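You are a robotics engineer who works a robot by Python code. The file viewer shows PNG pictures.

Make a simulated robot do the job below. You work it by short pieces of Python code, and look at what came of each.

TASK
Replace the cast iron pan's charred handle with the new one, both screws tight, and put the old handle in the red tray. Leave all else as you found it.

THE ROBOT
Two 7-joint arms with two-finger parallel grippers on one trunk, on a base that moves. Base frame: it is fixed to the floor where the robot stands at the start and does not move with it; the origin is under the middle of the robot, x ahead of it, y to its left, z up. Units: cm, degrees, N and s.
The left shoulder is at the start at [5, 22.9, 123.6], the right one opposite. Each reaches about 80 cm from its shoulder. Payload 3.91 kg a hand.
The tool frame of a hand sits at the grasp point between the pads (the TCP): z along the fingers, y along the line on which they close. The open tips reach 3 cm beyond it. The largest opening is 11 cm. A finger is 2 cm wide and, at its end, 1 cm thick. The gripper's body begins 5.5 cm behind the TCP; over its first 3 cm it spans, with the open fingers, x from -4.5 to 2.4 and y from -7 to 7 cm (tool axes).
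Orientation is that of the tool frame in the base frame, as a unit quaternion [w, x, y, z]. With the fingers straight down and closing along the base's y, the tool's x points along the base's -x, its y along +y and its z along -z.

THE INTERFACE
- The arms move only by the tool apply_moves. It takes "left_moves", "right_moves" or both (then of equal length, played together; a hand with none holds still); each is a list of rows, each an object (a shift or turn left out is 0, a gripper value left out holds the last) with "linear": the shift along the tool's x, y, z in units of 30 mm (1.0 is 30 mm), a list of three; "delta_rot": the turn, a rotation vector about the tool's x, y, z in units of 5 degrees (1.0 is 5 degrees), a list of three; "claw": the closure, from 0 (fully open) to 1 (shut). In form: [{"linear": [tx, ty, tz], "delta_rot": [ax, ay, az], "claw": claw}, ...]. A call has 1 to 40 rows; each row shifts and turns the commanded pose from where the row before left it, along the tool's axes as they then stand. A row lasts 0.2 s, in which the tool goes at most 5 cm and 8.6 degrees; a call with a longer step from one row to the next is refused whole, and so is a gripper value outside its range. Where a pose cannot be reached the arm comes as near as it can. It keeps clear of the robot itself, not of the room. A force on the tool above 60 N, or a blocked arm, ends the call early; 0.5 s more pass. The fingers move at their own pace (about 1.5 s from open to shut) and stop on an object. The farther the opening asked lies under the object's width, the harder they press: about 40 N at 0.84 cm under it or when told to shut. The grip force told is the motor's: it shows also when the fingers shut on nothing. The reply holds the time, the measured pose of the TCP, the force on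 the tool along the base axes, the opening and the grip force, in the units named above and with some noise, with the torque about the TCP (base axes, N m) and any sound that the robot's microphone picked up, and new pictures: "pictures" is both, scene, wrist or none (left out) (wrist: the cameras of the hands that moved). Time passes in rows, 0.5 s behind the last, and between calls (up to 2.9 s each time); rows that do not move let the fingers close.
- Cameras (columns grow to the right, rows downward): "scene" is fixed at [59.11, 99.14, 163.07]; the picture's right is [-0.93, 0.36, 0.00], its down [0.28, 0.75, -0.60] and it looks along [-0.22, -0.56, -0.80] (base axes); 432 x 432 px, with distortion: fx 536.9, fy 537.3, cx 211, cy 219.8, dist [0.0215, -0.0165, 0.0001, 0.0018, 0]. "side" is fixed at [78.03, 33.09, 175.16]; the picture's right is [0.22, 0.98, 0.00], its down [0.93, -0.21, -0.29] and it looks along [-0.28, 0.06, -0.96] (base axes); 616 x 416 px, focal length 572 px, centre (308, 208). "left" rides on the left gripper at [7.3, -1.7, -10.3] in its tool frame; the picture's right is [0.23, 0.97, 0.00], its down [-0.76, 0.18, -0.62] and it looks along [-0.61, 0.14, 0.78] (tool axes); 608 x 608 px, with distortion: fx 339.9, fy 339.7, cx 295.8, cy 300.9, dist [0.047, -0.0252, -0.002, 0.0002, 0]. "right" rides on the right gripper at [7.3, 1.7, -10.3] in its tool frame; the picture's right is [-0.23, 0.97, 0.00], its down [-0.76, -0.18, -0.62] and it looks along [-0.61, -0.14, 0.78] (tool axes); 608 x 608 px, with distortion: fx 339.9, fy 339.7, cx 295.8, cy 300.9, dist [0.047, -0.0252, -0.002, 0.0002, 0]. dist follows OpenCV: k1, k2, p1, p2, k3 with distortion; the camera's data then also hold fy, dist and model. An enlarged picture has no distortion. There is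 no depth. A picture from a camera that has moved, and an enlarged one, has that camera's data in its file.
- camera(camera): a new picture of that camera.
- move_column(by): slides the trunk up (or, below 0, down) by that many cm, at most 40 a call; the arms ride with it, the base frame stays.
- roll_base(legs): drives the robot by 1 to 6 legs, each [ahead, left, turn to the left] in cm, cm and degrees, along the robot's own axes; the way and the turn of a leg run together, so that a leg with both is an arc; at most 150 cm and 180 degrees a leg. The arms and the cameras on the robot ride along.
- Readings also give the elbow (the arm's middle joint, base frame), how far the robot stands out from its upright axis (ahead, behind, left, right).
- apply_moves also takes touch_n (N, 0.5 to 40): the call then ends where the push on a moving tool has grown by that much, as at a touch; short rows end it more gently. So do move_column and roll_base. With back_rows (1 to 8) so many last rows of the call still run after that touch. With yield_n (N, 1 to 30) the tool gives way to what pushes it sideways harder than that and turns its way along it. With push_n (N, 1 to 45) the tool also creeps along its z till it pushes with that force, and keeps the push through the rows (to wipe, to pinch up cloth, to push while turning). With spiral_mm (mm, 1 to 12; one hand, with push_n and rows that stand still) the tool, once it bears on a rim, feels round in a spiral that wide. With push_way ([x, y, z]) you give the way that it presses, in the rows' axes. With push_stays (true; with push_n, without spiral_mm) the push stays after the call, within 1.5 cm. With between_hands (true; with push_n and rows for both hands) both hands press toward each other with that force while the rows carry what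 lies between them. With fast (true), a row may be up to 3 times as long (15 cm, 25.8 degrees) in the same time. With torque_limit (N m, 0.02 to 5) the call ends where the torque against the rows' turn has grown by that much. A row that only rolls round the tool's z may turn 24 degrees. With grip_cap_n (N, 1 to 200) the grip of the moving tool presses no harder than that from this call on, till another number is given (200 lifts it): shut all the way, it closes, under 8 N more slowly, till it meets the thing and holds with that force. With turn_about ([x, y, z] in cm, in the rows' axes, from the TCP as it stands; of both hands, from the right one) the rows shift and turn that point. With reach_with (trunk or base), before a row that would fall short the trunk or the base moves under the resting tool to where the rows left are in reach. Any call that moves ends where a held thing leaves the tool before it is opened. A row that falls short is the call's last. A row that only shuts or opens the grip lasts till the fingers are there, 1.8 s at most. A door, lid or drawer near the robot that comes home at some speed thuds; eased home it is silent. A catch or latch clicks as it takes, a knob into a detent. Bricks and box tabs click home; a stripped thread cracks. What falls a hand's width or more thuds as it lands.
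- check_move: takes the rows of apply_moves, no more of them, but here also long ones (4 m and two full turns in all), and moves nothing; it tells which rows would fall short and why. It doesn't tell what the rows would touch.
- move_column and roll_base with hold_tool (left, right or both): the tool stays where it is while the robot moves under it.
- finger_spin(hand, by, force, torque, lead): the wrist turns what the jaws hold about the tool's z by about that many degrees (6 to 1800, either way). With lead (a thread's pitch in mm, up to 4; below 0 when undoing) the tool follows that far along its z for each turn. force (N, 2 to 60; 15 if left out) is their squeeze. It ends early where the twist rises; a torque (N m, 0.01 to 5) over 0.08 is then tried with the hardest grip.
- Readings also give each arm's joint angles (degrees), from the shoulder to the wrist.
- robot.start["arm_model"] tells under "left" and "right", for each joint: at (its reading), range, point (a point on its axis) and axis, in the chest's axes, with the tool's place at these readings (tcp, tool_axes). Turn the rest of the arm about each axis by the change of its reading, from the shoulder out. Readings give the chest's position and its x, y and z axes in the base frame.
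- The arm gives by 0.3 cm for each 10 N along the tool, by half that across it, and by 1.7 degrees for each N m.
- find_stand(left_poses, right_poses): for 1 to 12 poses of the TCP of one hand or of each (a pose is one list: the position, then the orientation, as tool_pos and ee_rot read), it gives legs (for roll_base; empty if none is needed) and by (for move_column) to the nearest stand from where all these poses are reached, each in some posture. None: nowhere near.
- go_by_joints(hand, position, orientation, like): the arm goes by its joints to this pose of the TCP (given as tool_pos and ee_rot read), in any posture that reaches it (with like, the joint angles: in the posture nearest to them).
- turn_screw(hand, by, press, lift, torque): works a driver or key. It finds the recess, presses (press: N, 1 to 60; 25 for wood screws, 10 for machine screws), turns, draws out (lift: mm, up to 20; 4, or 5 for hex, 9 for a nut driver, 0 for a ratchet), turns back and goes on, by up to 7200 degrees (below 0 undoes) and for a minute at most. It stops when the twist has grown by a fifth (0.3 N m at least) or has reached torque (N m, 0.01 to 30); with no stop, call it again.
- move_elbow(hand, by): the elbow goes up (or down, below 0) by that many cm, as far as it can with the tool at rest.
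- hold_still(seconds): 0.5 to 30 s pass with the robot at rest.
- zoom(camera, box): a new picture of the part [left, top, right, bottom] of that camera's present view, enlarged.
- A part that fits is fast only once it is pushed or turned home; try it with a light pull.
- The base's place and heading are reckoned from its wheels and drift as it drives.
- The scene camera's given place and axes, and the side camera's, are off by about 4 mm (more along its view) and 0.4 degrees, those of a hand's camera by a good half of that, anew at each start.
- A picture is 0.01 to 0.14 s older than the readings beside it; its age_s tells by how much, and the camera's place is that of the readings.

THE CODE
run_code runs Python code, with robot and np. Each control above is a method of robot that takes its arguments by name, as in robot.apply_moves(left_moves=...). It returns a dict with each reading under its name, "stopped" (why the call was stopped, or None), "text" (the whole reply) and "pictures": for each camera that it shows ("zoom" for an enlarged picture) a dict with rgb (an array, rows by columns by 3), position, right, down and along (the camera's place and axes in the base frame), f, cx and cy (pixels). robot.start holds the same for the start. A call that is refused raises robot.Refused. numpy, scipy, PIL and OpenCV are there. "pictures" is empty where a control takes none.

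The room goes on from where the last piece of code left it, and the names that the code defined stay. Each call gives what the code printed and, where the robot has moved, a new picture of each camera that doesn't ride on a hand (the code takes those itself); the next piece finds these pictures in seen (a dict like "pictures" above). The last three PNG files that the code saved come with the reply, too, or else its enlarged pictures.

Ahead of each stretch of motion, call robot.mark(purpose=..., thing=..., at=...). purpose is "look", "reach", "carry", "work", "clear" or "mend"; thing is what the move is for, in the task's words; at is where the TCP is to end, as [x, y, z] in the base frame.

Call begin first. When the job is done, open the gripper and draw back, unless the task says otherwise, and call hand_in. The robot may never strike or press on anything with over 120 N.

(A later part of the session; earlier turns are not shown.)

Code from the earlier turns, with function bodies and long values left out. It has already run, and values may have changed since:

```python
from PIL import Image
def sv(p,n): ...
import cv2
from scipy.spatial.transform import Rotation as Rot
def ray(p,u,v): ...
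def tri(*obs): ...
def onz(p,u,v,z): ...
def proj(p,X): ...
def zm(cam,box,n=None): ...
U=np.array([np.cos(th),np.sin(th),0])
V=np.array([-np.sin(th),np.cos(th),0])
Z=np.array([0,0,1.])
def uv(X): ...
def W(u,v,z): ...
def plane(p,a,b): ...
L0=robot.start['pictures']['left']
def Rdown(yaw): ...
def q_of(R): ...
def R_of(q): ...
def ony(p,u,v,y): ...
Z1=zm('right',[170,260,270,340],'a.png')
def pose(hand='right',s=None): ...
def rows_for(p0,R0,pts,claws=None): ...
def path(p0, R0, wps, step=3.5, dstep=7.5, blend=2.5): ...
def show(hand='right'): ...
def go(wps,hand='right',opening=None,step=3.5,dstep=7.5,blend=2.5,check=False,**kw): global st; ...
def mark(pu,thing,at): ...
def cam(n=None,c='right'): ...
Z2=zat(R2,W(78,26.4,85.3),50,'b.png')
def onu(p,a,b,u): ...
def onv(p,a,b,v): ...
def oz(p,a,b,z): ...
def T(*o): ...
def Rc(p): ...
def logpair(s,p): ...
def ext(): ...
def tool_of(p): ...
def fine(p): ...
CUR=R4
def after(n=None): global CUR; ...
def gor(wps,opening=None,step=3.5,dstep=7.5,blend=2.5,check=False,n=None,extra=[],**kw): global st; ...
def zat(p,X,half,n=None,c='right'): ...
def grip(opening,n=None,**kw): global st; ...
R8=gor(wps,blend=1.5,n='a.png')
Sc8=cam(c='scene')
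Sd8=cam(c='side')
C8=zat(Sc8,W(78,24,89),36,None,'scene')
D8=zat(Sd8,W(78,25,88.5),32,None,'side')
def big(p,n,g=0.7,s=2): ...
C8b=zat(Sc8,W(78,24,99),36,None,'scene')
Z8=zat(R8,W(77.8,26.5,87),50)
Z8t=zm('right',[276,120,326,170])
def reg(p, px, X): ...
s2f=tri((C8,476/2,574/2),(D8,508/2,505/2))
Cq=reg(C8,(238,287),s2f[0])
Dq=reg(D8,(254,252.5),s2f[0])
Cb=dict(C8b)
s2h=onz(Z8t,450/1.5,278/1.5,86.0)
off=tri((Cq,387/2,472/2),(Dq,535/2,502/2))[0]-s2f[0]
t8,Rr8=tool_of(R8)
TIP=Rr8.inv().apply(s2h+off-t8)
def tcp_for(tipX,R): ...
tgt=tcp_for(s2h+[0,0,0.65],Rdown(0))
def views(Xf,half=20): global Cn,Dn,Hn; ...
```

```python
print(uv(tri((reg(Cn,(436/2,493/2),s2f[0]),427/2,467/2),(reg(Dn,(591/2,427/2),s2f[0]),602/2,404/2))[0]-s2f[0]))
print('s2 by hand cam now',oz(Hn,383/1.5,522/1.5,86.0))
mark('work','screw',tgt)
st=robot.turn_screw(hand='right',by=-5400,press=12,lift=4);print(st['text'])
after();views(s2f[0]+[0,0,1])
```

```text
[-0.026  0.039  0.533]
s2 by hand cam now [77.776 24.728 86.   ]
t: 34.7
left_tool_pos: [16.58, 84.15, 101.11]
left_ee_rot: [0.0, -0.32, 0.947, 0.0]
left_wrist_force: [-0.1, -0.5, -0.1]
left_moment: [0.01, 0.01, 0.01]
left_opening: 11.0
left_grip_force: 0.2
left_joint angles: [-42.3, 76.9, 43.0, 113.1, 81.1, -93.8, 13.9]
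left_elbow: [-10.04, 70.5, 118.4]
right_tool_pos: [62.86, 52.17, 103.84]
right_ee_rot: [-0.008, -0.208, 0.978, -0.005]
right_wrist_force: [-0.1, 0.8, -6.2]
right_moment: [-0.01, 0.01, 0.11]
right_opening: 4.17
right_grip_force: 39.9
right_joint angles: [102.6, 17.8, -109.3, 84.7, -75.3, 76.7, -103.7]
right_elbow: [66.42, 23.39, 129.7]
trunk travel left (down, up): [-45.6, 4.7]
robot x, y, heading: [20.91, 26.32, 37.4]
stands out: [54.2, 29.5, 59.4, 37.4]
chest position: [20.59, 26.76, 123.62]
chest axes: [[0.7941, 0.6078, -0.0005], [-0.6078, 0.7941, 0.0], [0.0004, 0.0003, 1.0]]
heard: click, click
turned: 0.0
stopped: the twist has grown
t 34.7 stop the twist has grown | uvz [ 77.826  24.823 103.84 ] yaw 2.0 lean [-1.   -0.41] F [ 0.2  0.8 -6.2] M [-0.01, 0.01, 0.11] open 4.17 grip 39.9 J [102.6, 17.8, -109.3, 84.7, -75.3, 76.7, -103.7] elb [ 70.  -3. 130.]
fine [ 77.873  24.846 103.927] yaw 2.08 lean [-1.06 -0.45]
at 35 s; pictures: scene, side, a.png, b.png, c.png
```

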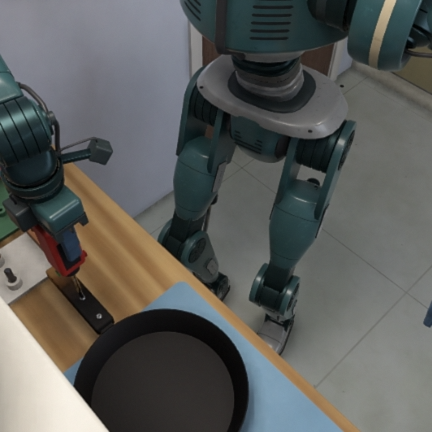

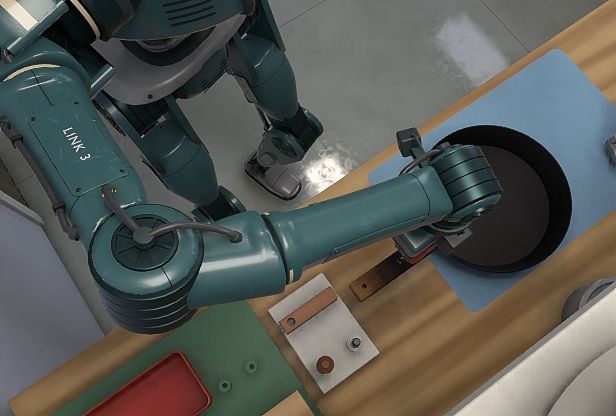

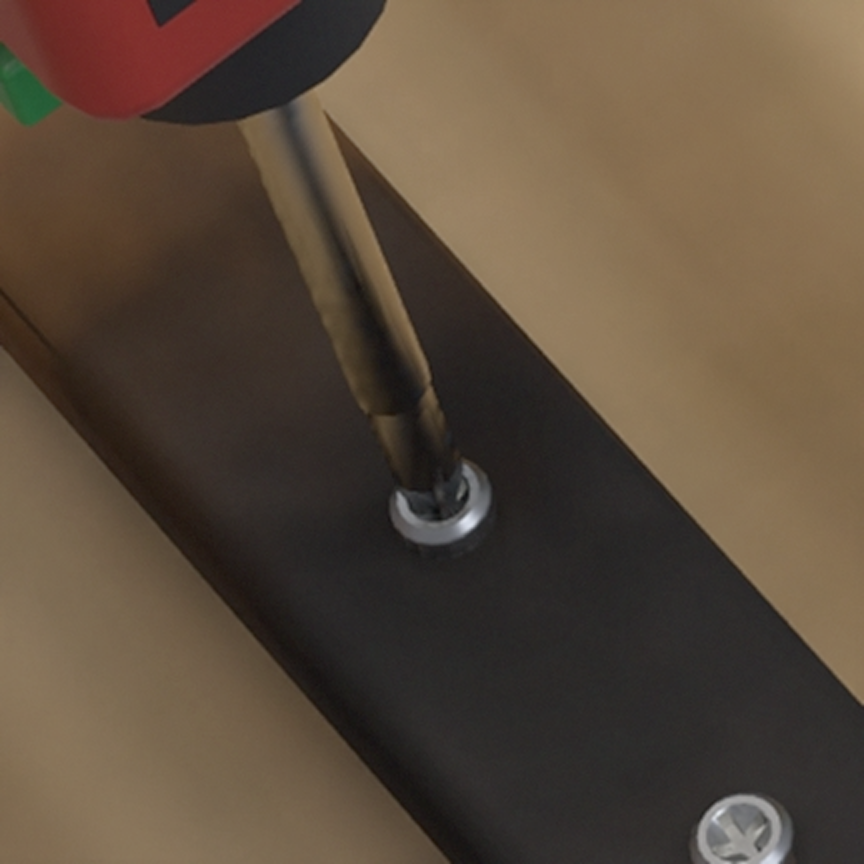

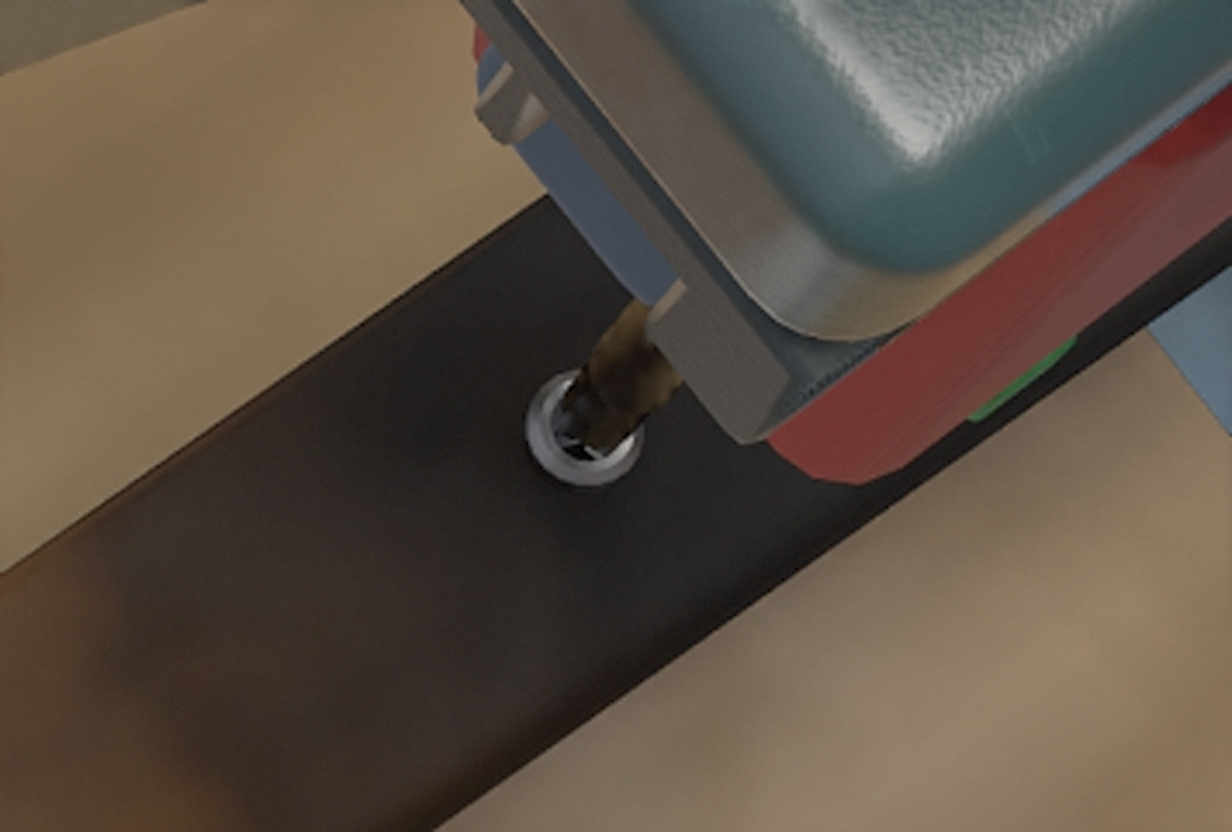

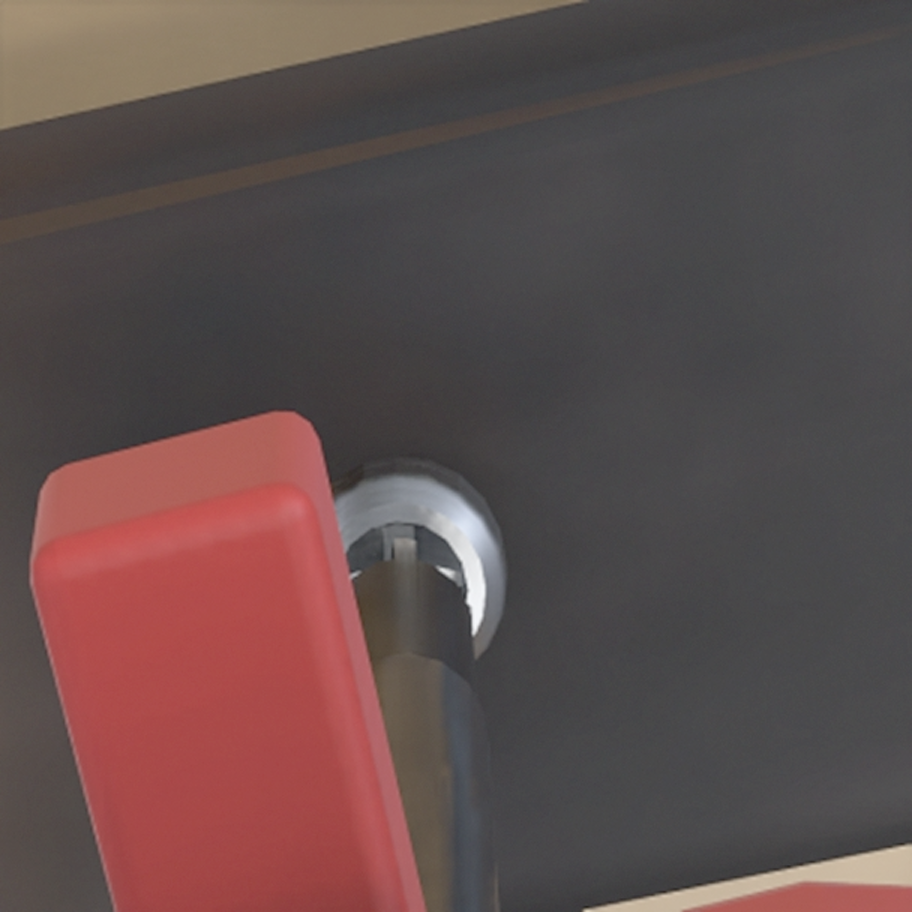

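```python
def Raxes(x,z):
    z=z/np.linalg.norm(z);x=x-z*(x@z);x/=np.linalg.norm(x);return Rot.from_matrix(np.array([x,np.cross(z,x),z]).T)
LA=Raxes(Z.copy(),-V);LB=Raxes(-Z,-V)
pl,Rl=pose('left');print(uv(pl),np.degrees((Rl.inv()*LA).magnitude()),np.degrees((Rl.inv()*LB).magnitude()))
for Rr in (LA,LB):
    go([(W(78,36,100.8),Rr),(W(78,26.3,100.8),Rr),(W(80,26.3,100.8),Rr)],hand='left',check=True)
```

```text
[ 46.896  71.812 101.11 ] 111.574887086343 129.21876018383912
19 every row is in reach
21 every row is in reach
at 35 s; pictures: scene, side
```

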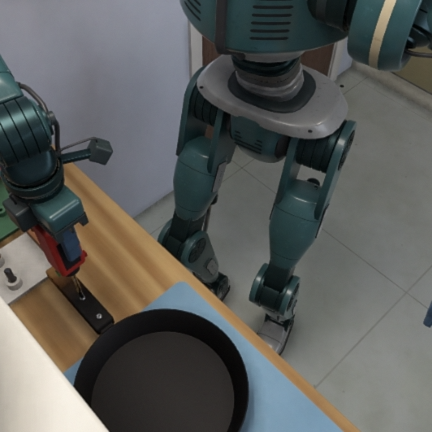

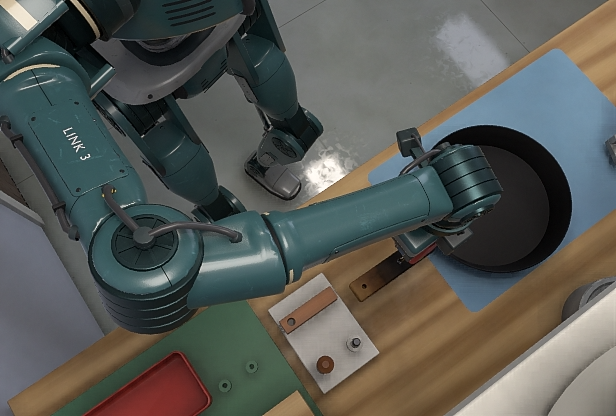

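```python
zm('side',[500,100,616,200],'a.png');cam('b.png','left')
Image.fromarray(cv2.resize(L0['rgb'][340:480,508:608],None,fx=5,fy=5,interpolation=cv2.INTER_CUBIC)).save('c.png')
```

```text
at 35 s; pictures: a.png, b.png, c.png
```

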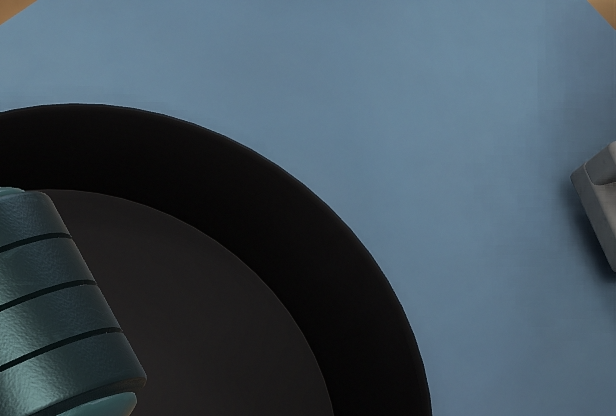

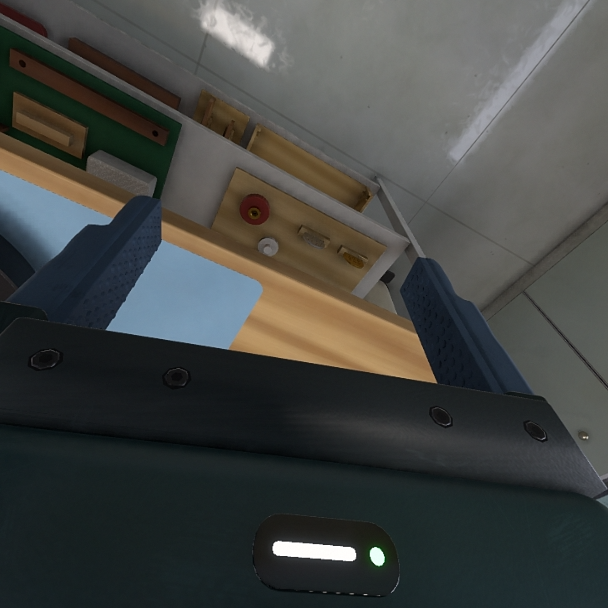

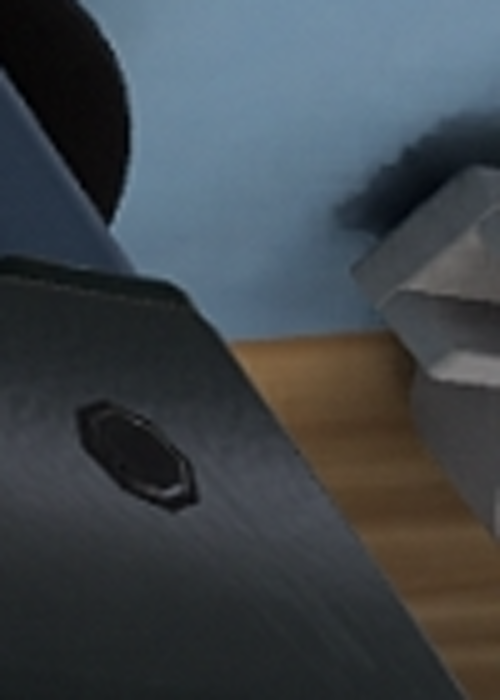

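```python
def go2(lw,rw,lopen=None,ropen=None,lstep=3.5,rstep=3.5,ldelay=0,rdelay=0,blend=2.5,check=False,**kw):
    global st
    pl,Rl=pose('left');pr,Rr=tool_of(cam())
    lp=path(pl,Rl,lw,lstep,7.5,blend);rp=path(pr,Rr,rw,rstep,7.5,blend)
    lr=[{}]*ldelay+rows_for(pl,Rl,lp,None if lopen is None else [1-lopen/11]*len(lp))
    rr=[{}]*rdelay+rows_for(pr,Rr,rp,None if ropen is None else [1-ropen/11]*len(rp))
    n=max(len(lr),len(rr));z={'linear':[0,0,0]}
    lr=[a or z for a in lr]+[z]*(n-len(lr));rr=[a or z for a in rr]+[z]*(n-len(rr))
    if check: print(n,robot.check_move(left_moves=lr,right_moves=rr)['text']);return
    st=robot.apply_moves(left_moves=lr,right_moves=rr,**kw);show('left');return after()
SEAT2=tool_of(CUR)
print('seated tip',uv(SEAT2[0]+SEAT2[1].apply(TIP)))
mark('reach',"screwdriver's direction bar",W(77.5,34,100.8))
go2([(W(68,44,101),Rl*Rot.from_rotvec((Rl.inv()*LA).as_rotvec()*0.85)),(W(77.5,34,100.8),LA)],[(W(77.6,24.8,108.5),Rdown(0))],lopen=8,rstep=0.8)
La=cam('a.png','left');zat(Sc8,W(78,27,100),70,'b.png','scene');cam('c.png')
```

```text
seated tip [77.762 24.761 85.515]
t 39.5 stop None | uvz [ 77.344  34.067 100.85 ] yaw -101.0 lean [ -0.08 -57.3 ] F [ 0.   0.3 -0.7] M [-0.02, 0.01, 0.0] open 8.0 grip 0.1 J [46.5, 17.8, -42.5, 54.7, 130.7, -85.0, 86.6] elb [ 48.  54. 104.]
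t 39.5 stop None | uvz [ 77.59   24.639 108.39 ] yaw 0.1 lean [-0.07  0.25] F [ 0.3 -0.1 -3.8] M [0.0, 0.01, -0.02] open 4.17 grip 39.8 J [107.1, 19.0, -107.0, 86.1, -72.8, 80.1, -101.6] elb [ 70.  -4. 132.]
fine [ 77.585  24.727 108.261] yaw 0.18 lean [0.02 0.22]
at 40 s; pictures: scene, side, a.png, b.png, c.png
```

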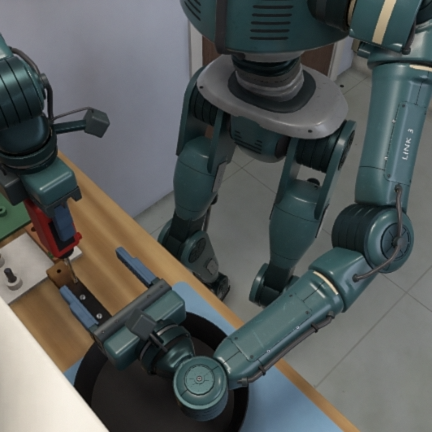

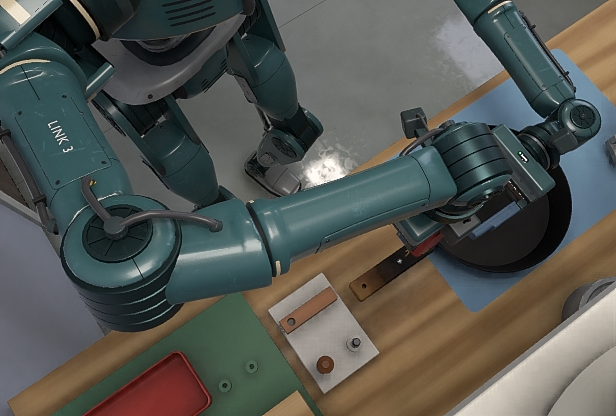

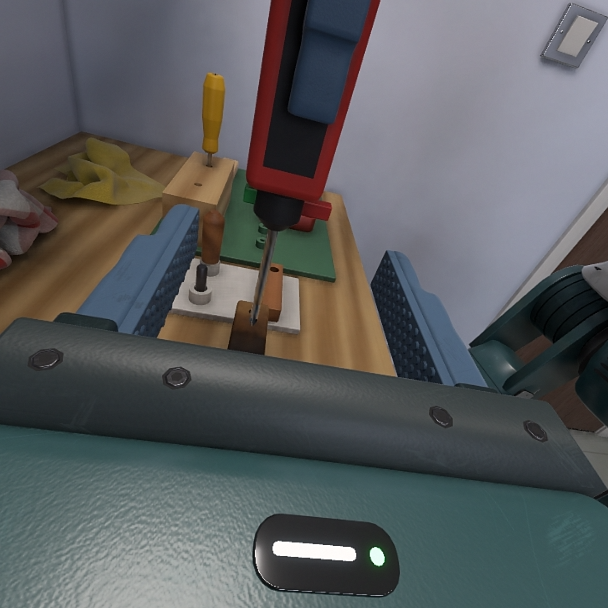

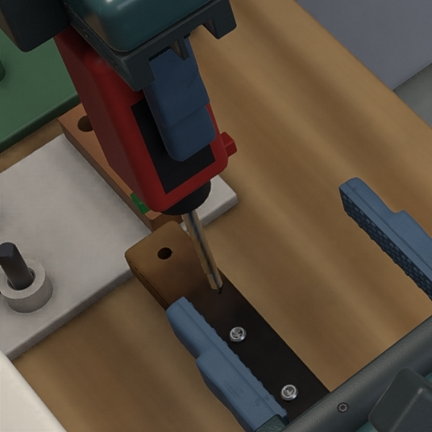

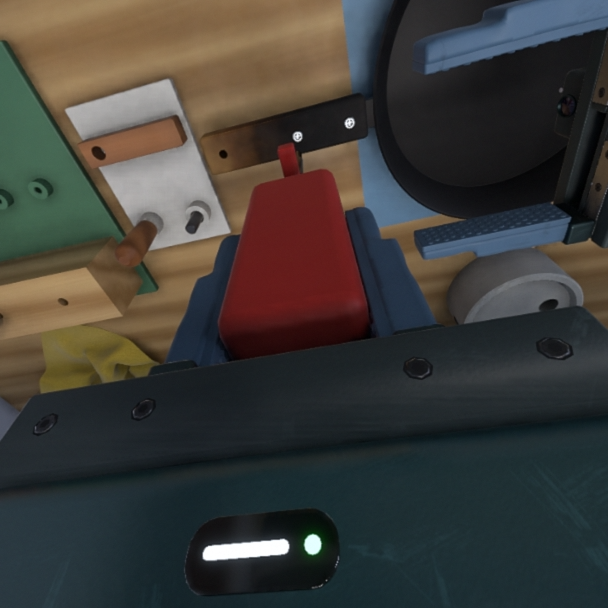

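```python
Lz=zm('left',[230,150,350,270],'a.png')
print(onv(La,331,206,25.1),onv(La,328,220,25.1),onv(La,244,194,25.1),onv(La,253,324,24.7))
Lz2=zm('left',[150,120,340,350],'b.png')
```

```text
[ 75.287  25.1   100.61 ] [75.208 25.1   99.722] [ 80.391  25.1   100.163] [78.36  24.7   89.848]
at 40 s; pictures: a.png, b.png
```

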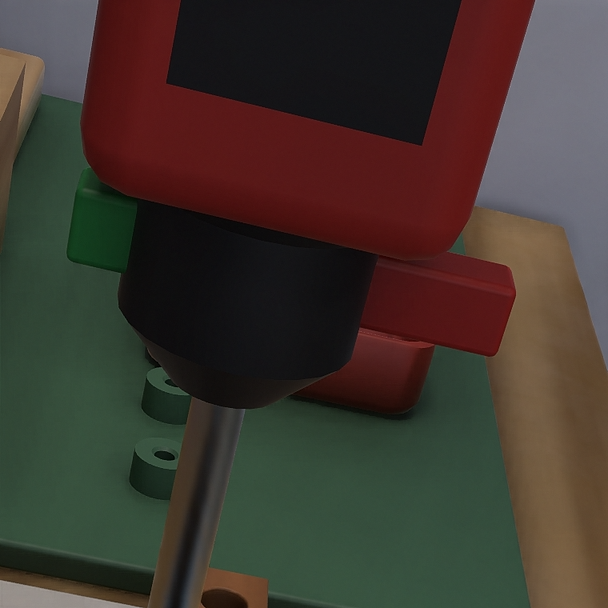

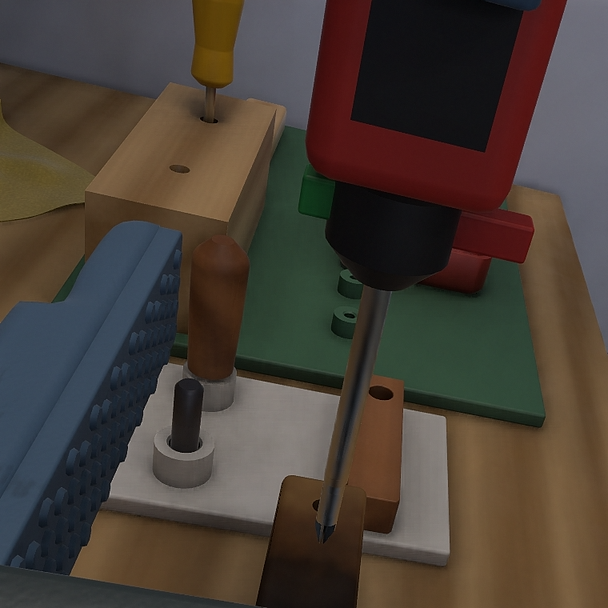

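```python
mark('reach',"screwdriver's direction bar",W(78.0,26.2,100.0))
go([(W(77.8,29,100.0),LA),(W(78.0,26.2,100.0),LA)],hand='left',step=2.2)
def lin(R,d): return {'linear':[float(a) for a in R.inv().apply(d)/3]}
mark('work',"screwdriver's direction bar",W(80,26.2,100.0))
rows=[lin(LA,U*0.3)]*2+[lin(LA,U*0.13)]*14+[lin(LA,-U*0.9)]*2
st=robot.apply_moves(left_moves=rows,touch_n=7,back_rows=2);show('left');print([l for l in st['text'].split('\n') if not l.startswith(('left_','right_','chest'))]);after()
Lz=zm('left',[150,130,450,430],'a.png');zat(Sc8,W(78,25,100),45,'b.png','scene');Hn=zm('right',[276,120,326,170]);big(Hn,'c.png',0.6,1.5)
```

```text
t 40.9 stop None | uvz [78.043 26.214 99.78 ] yaw 0.0 lean [  0.04 -57.3 ] F [-0.1 -0.6  0.5] M [0.0, 0.0, 0.01] open 8.0 grip 0.0 J [45.0, 10.5, -44.5, 55.8, 126.6, -77.5, 87.2] elb [ 48.  50. 103.]
t 45.3 stop None | uvz [78.765 26.213 99.88 ] yaw 34.1 lean [  0.19 -57.3 ] F [-0.6  0.7  0.3] M [-0.05, 0.02, 0.0] open 8.0 grip 0.1 J [46.1, 9.0, -43.9, 52.7, 126.1, -78.5, 86.3] elb [ 49.  50. 103.]
['t: 45.3', "left joints allow a turn about the tool's z of: [260.0, -90.0]", 'trunk travel left (down, up): [-45.6, 4.7]', 'robot x, y, heading: [20.91, 26.32, 37.4]', 'stands out: [59.8, 29.5, 33.7, 37.9]', 'heard: click']
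t 45.3 stop None | uvz [ 77.599  24.635 108.37 ] yaw 0.1 lean [-0.07  0.25] F [ 0.6 -0.8 -3.5] M [0.02, -0.02, -0.01] open 4.17 grip 39.6 J [107.1, 19.0, -107.0, 86.1, -72.8, 80.1, -101.6] elb [ 70.  -4. 132.]
fine [ 77.586  24.706 108.259] yaw 0.17 lean [-0.01  0.22]
at 45 s; pictures: scene, side, a.png, b.png, c.png
```

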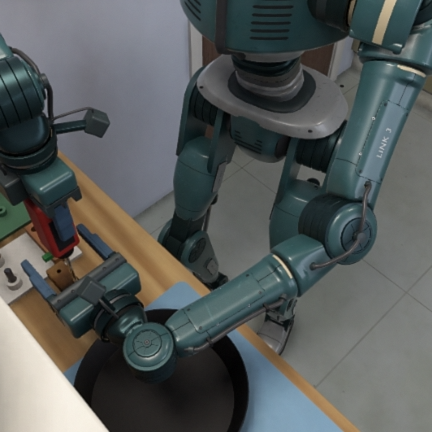

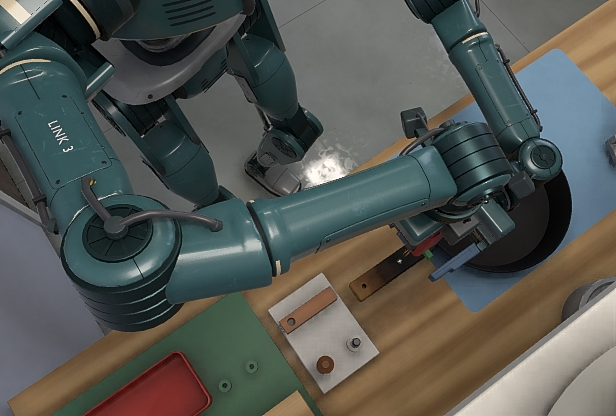

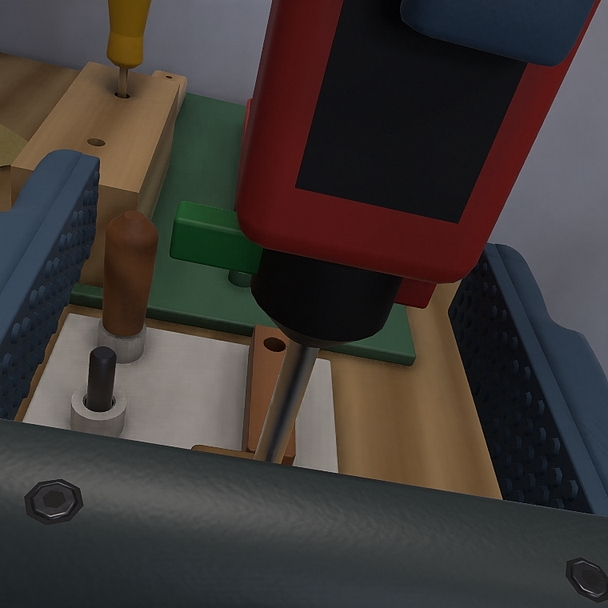

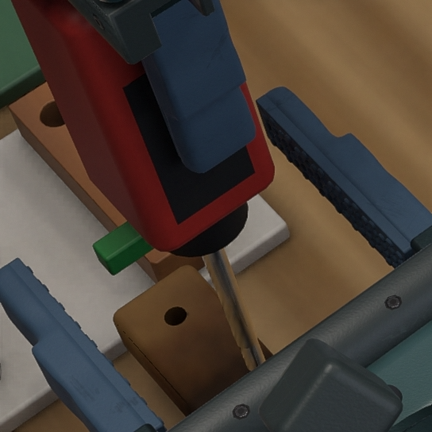

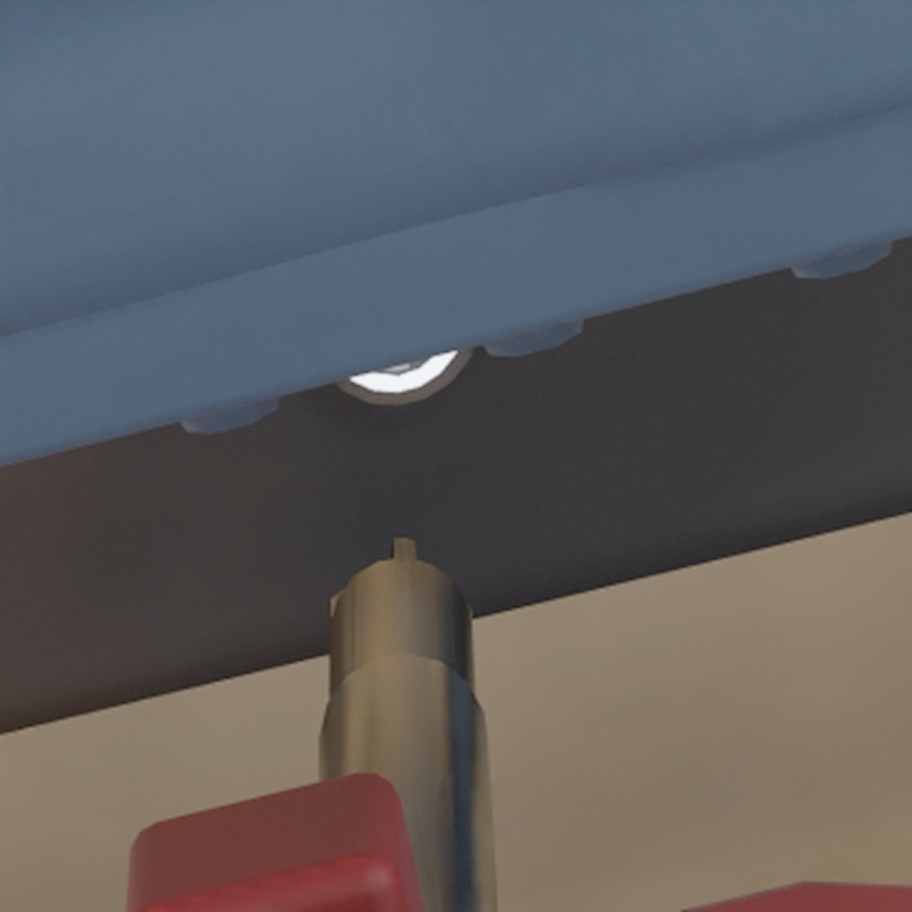

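```python
mark('reach','screw',W(77.54,24.75,104.9))
go2([(W(78.5,33,100),LA),(W(70,42,100),LA)],[(W(77.54,24.75,104.9),Rdown(0))],rdelay=3,rstep=1.3)
views(s2f[0]+[0,0,1])
```

```text
t 47.0 stop None | uvz [ 70.088  41.895 100.02 ] yaw 34.1 lean [  0.13 -57.3 ] F [-0.3 -0.3 -0.2] M [0.02, -0.02, 0.01] open 8.0 grip 0.1 J [36.6, 32.7, -38.0, 68.7, 135.2, -88.5, 86.7] elb [ 40.  60. 103.]
t 47.0 stop None | uvz [ 77.482  24.693 105.08 ] yaw -0.3 lean [ 0.2  -0.16] F [ 0.1 -0.6 -3.4] M [-0.04, 0.02, 0.0] open 4.17 grip 39.8 J [104.1, 18.4, -108.8, 86.6, -75.7, 77.1, -99.9] elb [ 70.  -4. 130.]
fine [ 77.441  24.797 105.078] yaw -0.29 lean [ 0.27 -0.16]
at 47 s; pictures: scene, side, a.png, b.png, c.png
```

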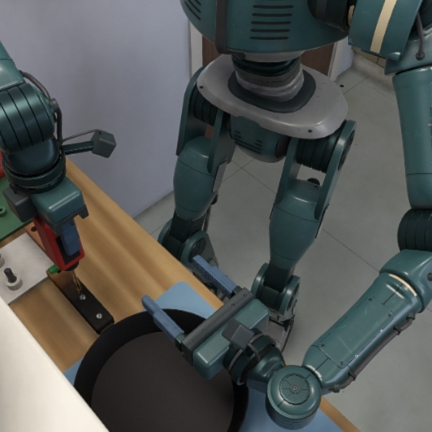

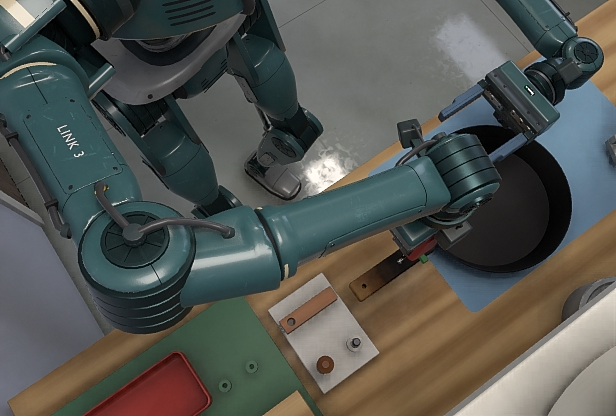

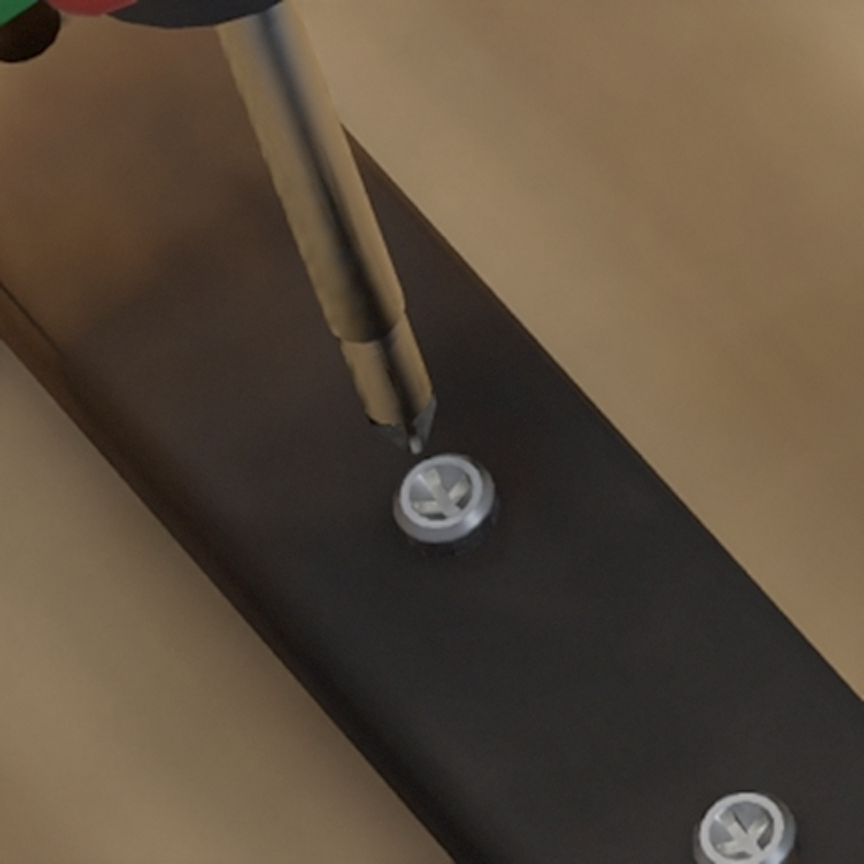

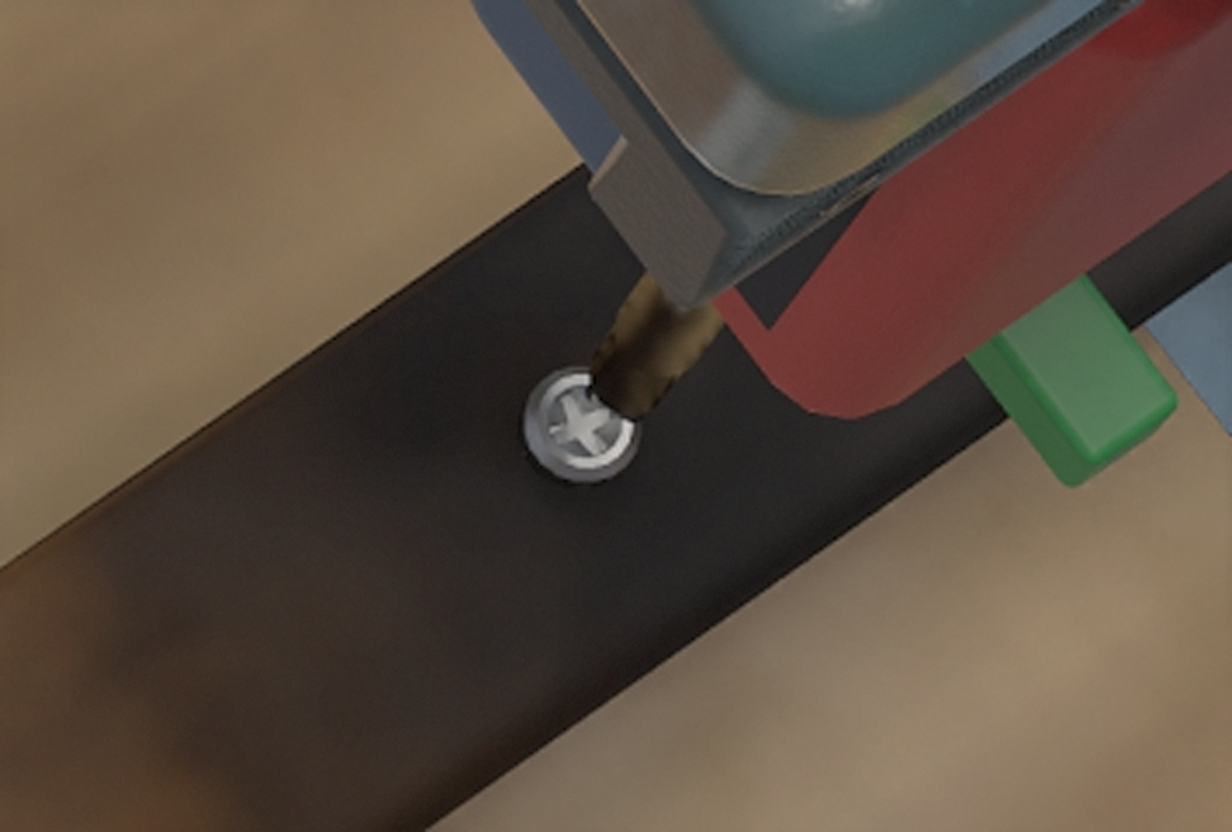

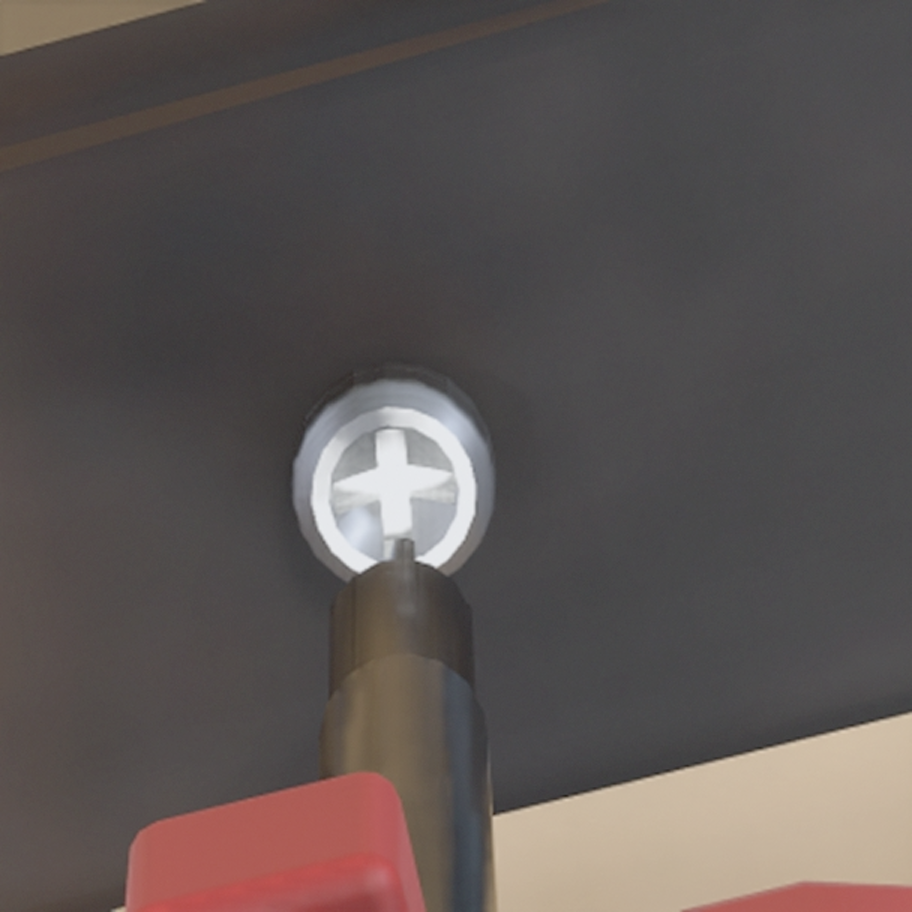

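```python
def rel(*pairs):
    # each: (picture, pixel of reference, pixel of point); returns point - reference in bench axes
    obs=[]
    for p,a,b,X in pairs: obs.append((reg(p,a,X),b,X))
    o2=[]
    for q,b,X in obs:
        q['position']=q['position']-X;o2.append((q,*b))
    X,e=tri(*o2);return uv(X),e
h=lambda a,b:(a/2,b/2); g=lambda a,b:(a/1.5,b/1.5)
print(rel((Cn,h(441,490),h(416,450),s2f[0]),(Dn,h(587,423),h(598,401),s2f[0])))
print(rel((Cn,h(441,490),h(416,450),s2f[0]),(Hn,g(394,495),g(400,588),s2h)))
```

```text
(array([ 0.02 , -0.031,  0.779]), [0.048, 0.048])
(array([0.116, 0.013, 0.903]), [0.036, 0.036])
at 47 s; pictures: none, as the robot has not moved
```

```python
def extra(): print([l for l in st['text'].split('\n') if not l.startswith(('left_','right_','chest','trunk','robot x','stands'))])
mark('work','screw',W(77.54,24.75,104.9))
st=robot.turn_screw(hand='right',by=-7200,press=12,lift=4);extra()
after();views(s2f[0]+[0,0,1])
Lc=cam(None,'left');zat(Lc,W(78.2,25,87),35,'b.png','left')
```

```text
['t: 72.3', 'turned: 0.0', 'stopped: it comes no further out']
t 72.3 stop it comes no further out | uvz [ 77.867  24.979 104.35 ] yaw -0.4 lean [-1.03 -0.5 ] F [-1.   0.3 -3.2] M [0.01, 0.02, -0.04] open 4.17 grip 39.9 J [102.5, 18.0, -108.2, 84.5, -75.6, 77.8, -101.2] elb [ 71.  -3. 130.]
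fine [ 77.903  24.811 104.358] yaw -0.35 lean [-1.13 -0.43]
at 72 s; pictures: scene, side, a.png, c.png, b.png
```

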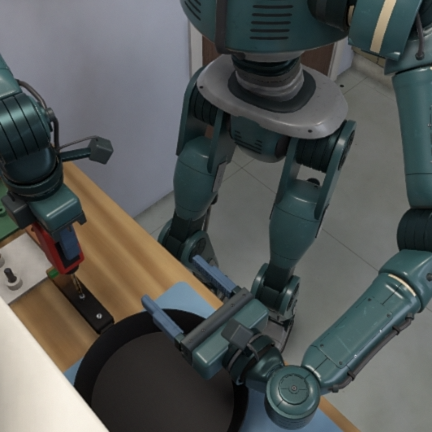

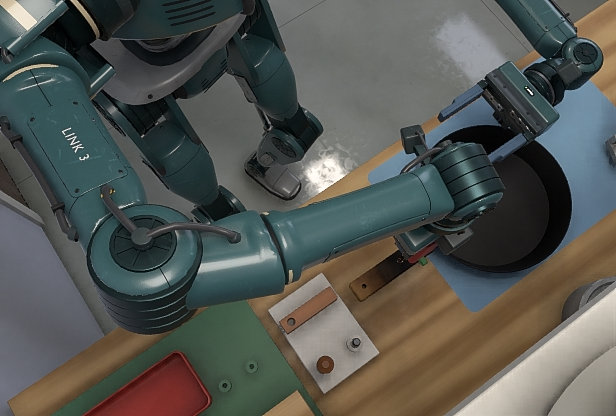

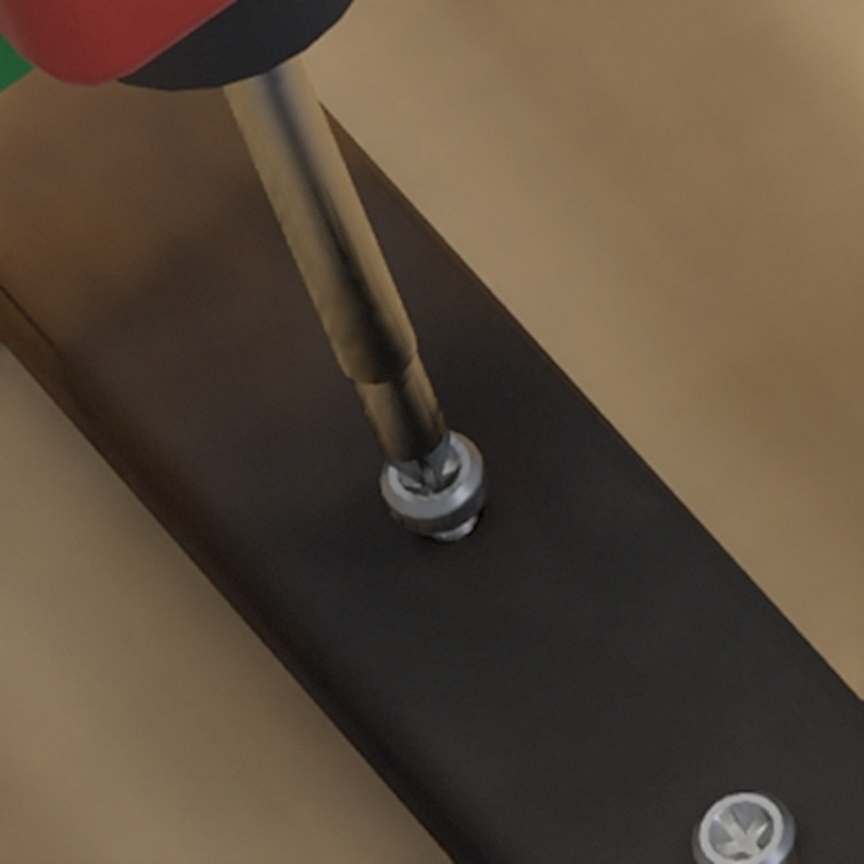

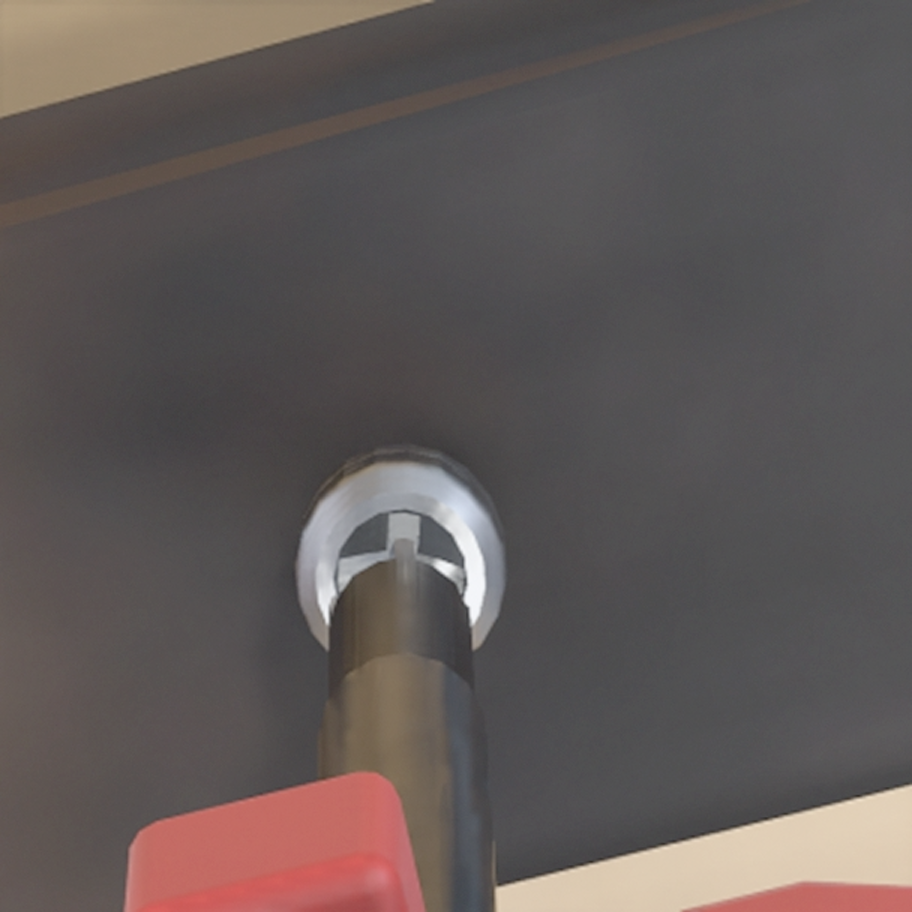

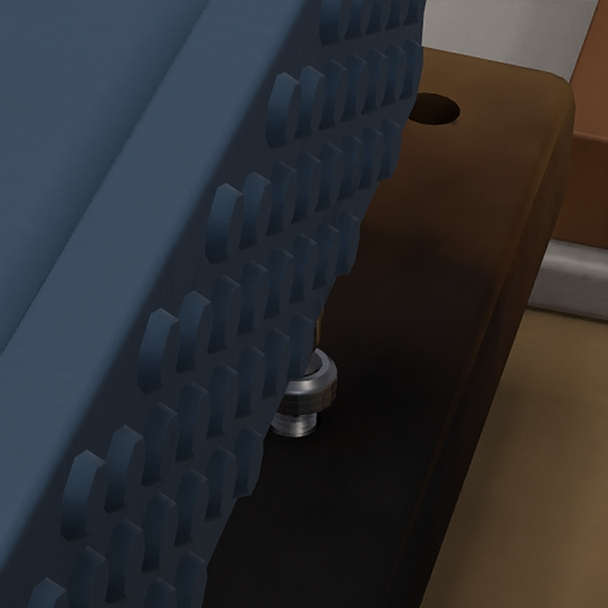

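```python
OUT2=tool_of(CUR)
def rmove(rows,n=None,**kw):
    global st
    st=robot.apply_moves(right_moves=rows,**kw);extra();return after(n)
Rn=OUT2[1]
mark('carry','screw',OUT2[0]+[0,0,3.2])
rmove([lin(Rn,Z*d) for d in (0.15,0.25,0.3,0.4,0.5,0.8,0.8)])
views(s2f[0]+[0,0,2])
```

```text
['t: 74.2', "right joints allow a turn about the tool's z of: [290.0, -70.0]"]
t 74.2 stop None | uvz [ 77.776  24.887 107.38 ] yaw -0.6 lean [-1.01 -0.38] F [-0.1  0.2 -3.8] M [0.01, 0.01, 0.03] open 4.17 grip 40.1 J [105.0, 18.3, -106.3, 84.4, -73.6, 81.0, -101.6] elb [ 70.  -3. 131.]
fine [ 77.721  24.881 107.338] yaw -0.46 lean [-1.08 -0.45]
at 74 s; pictures: scene, side, a.png, b.png, c.png
```

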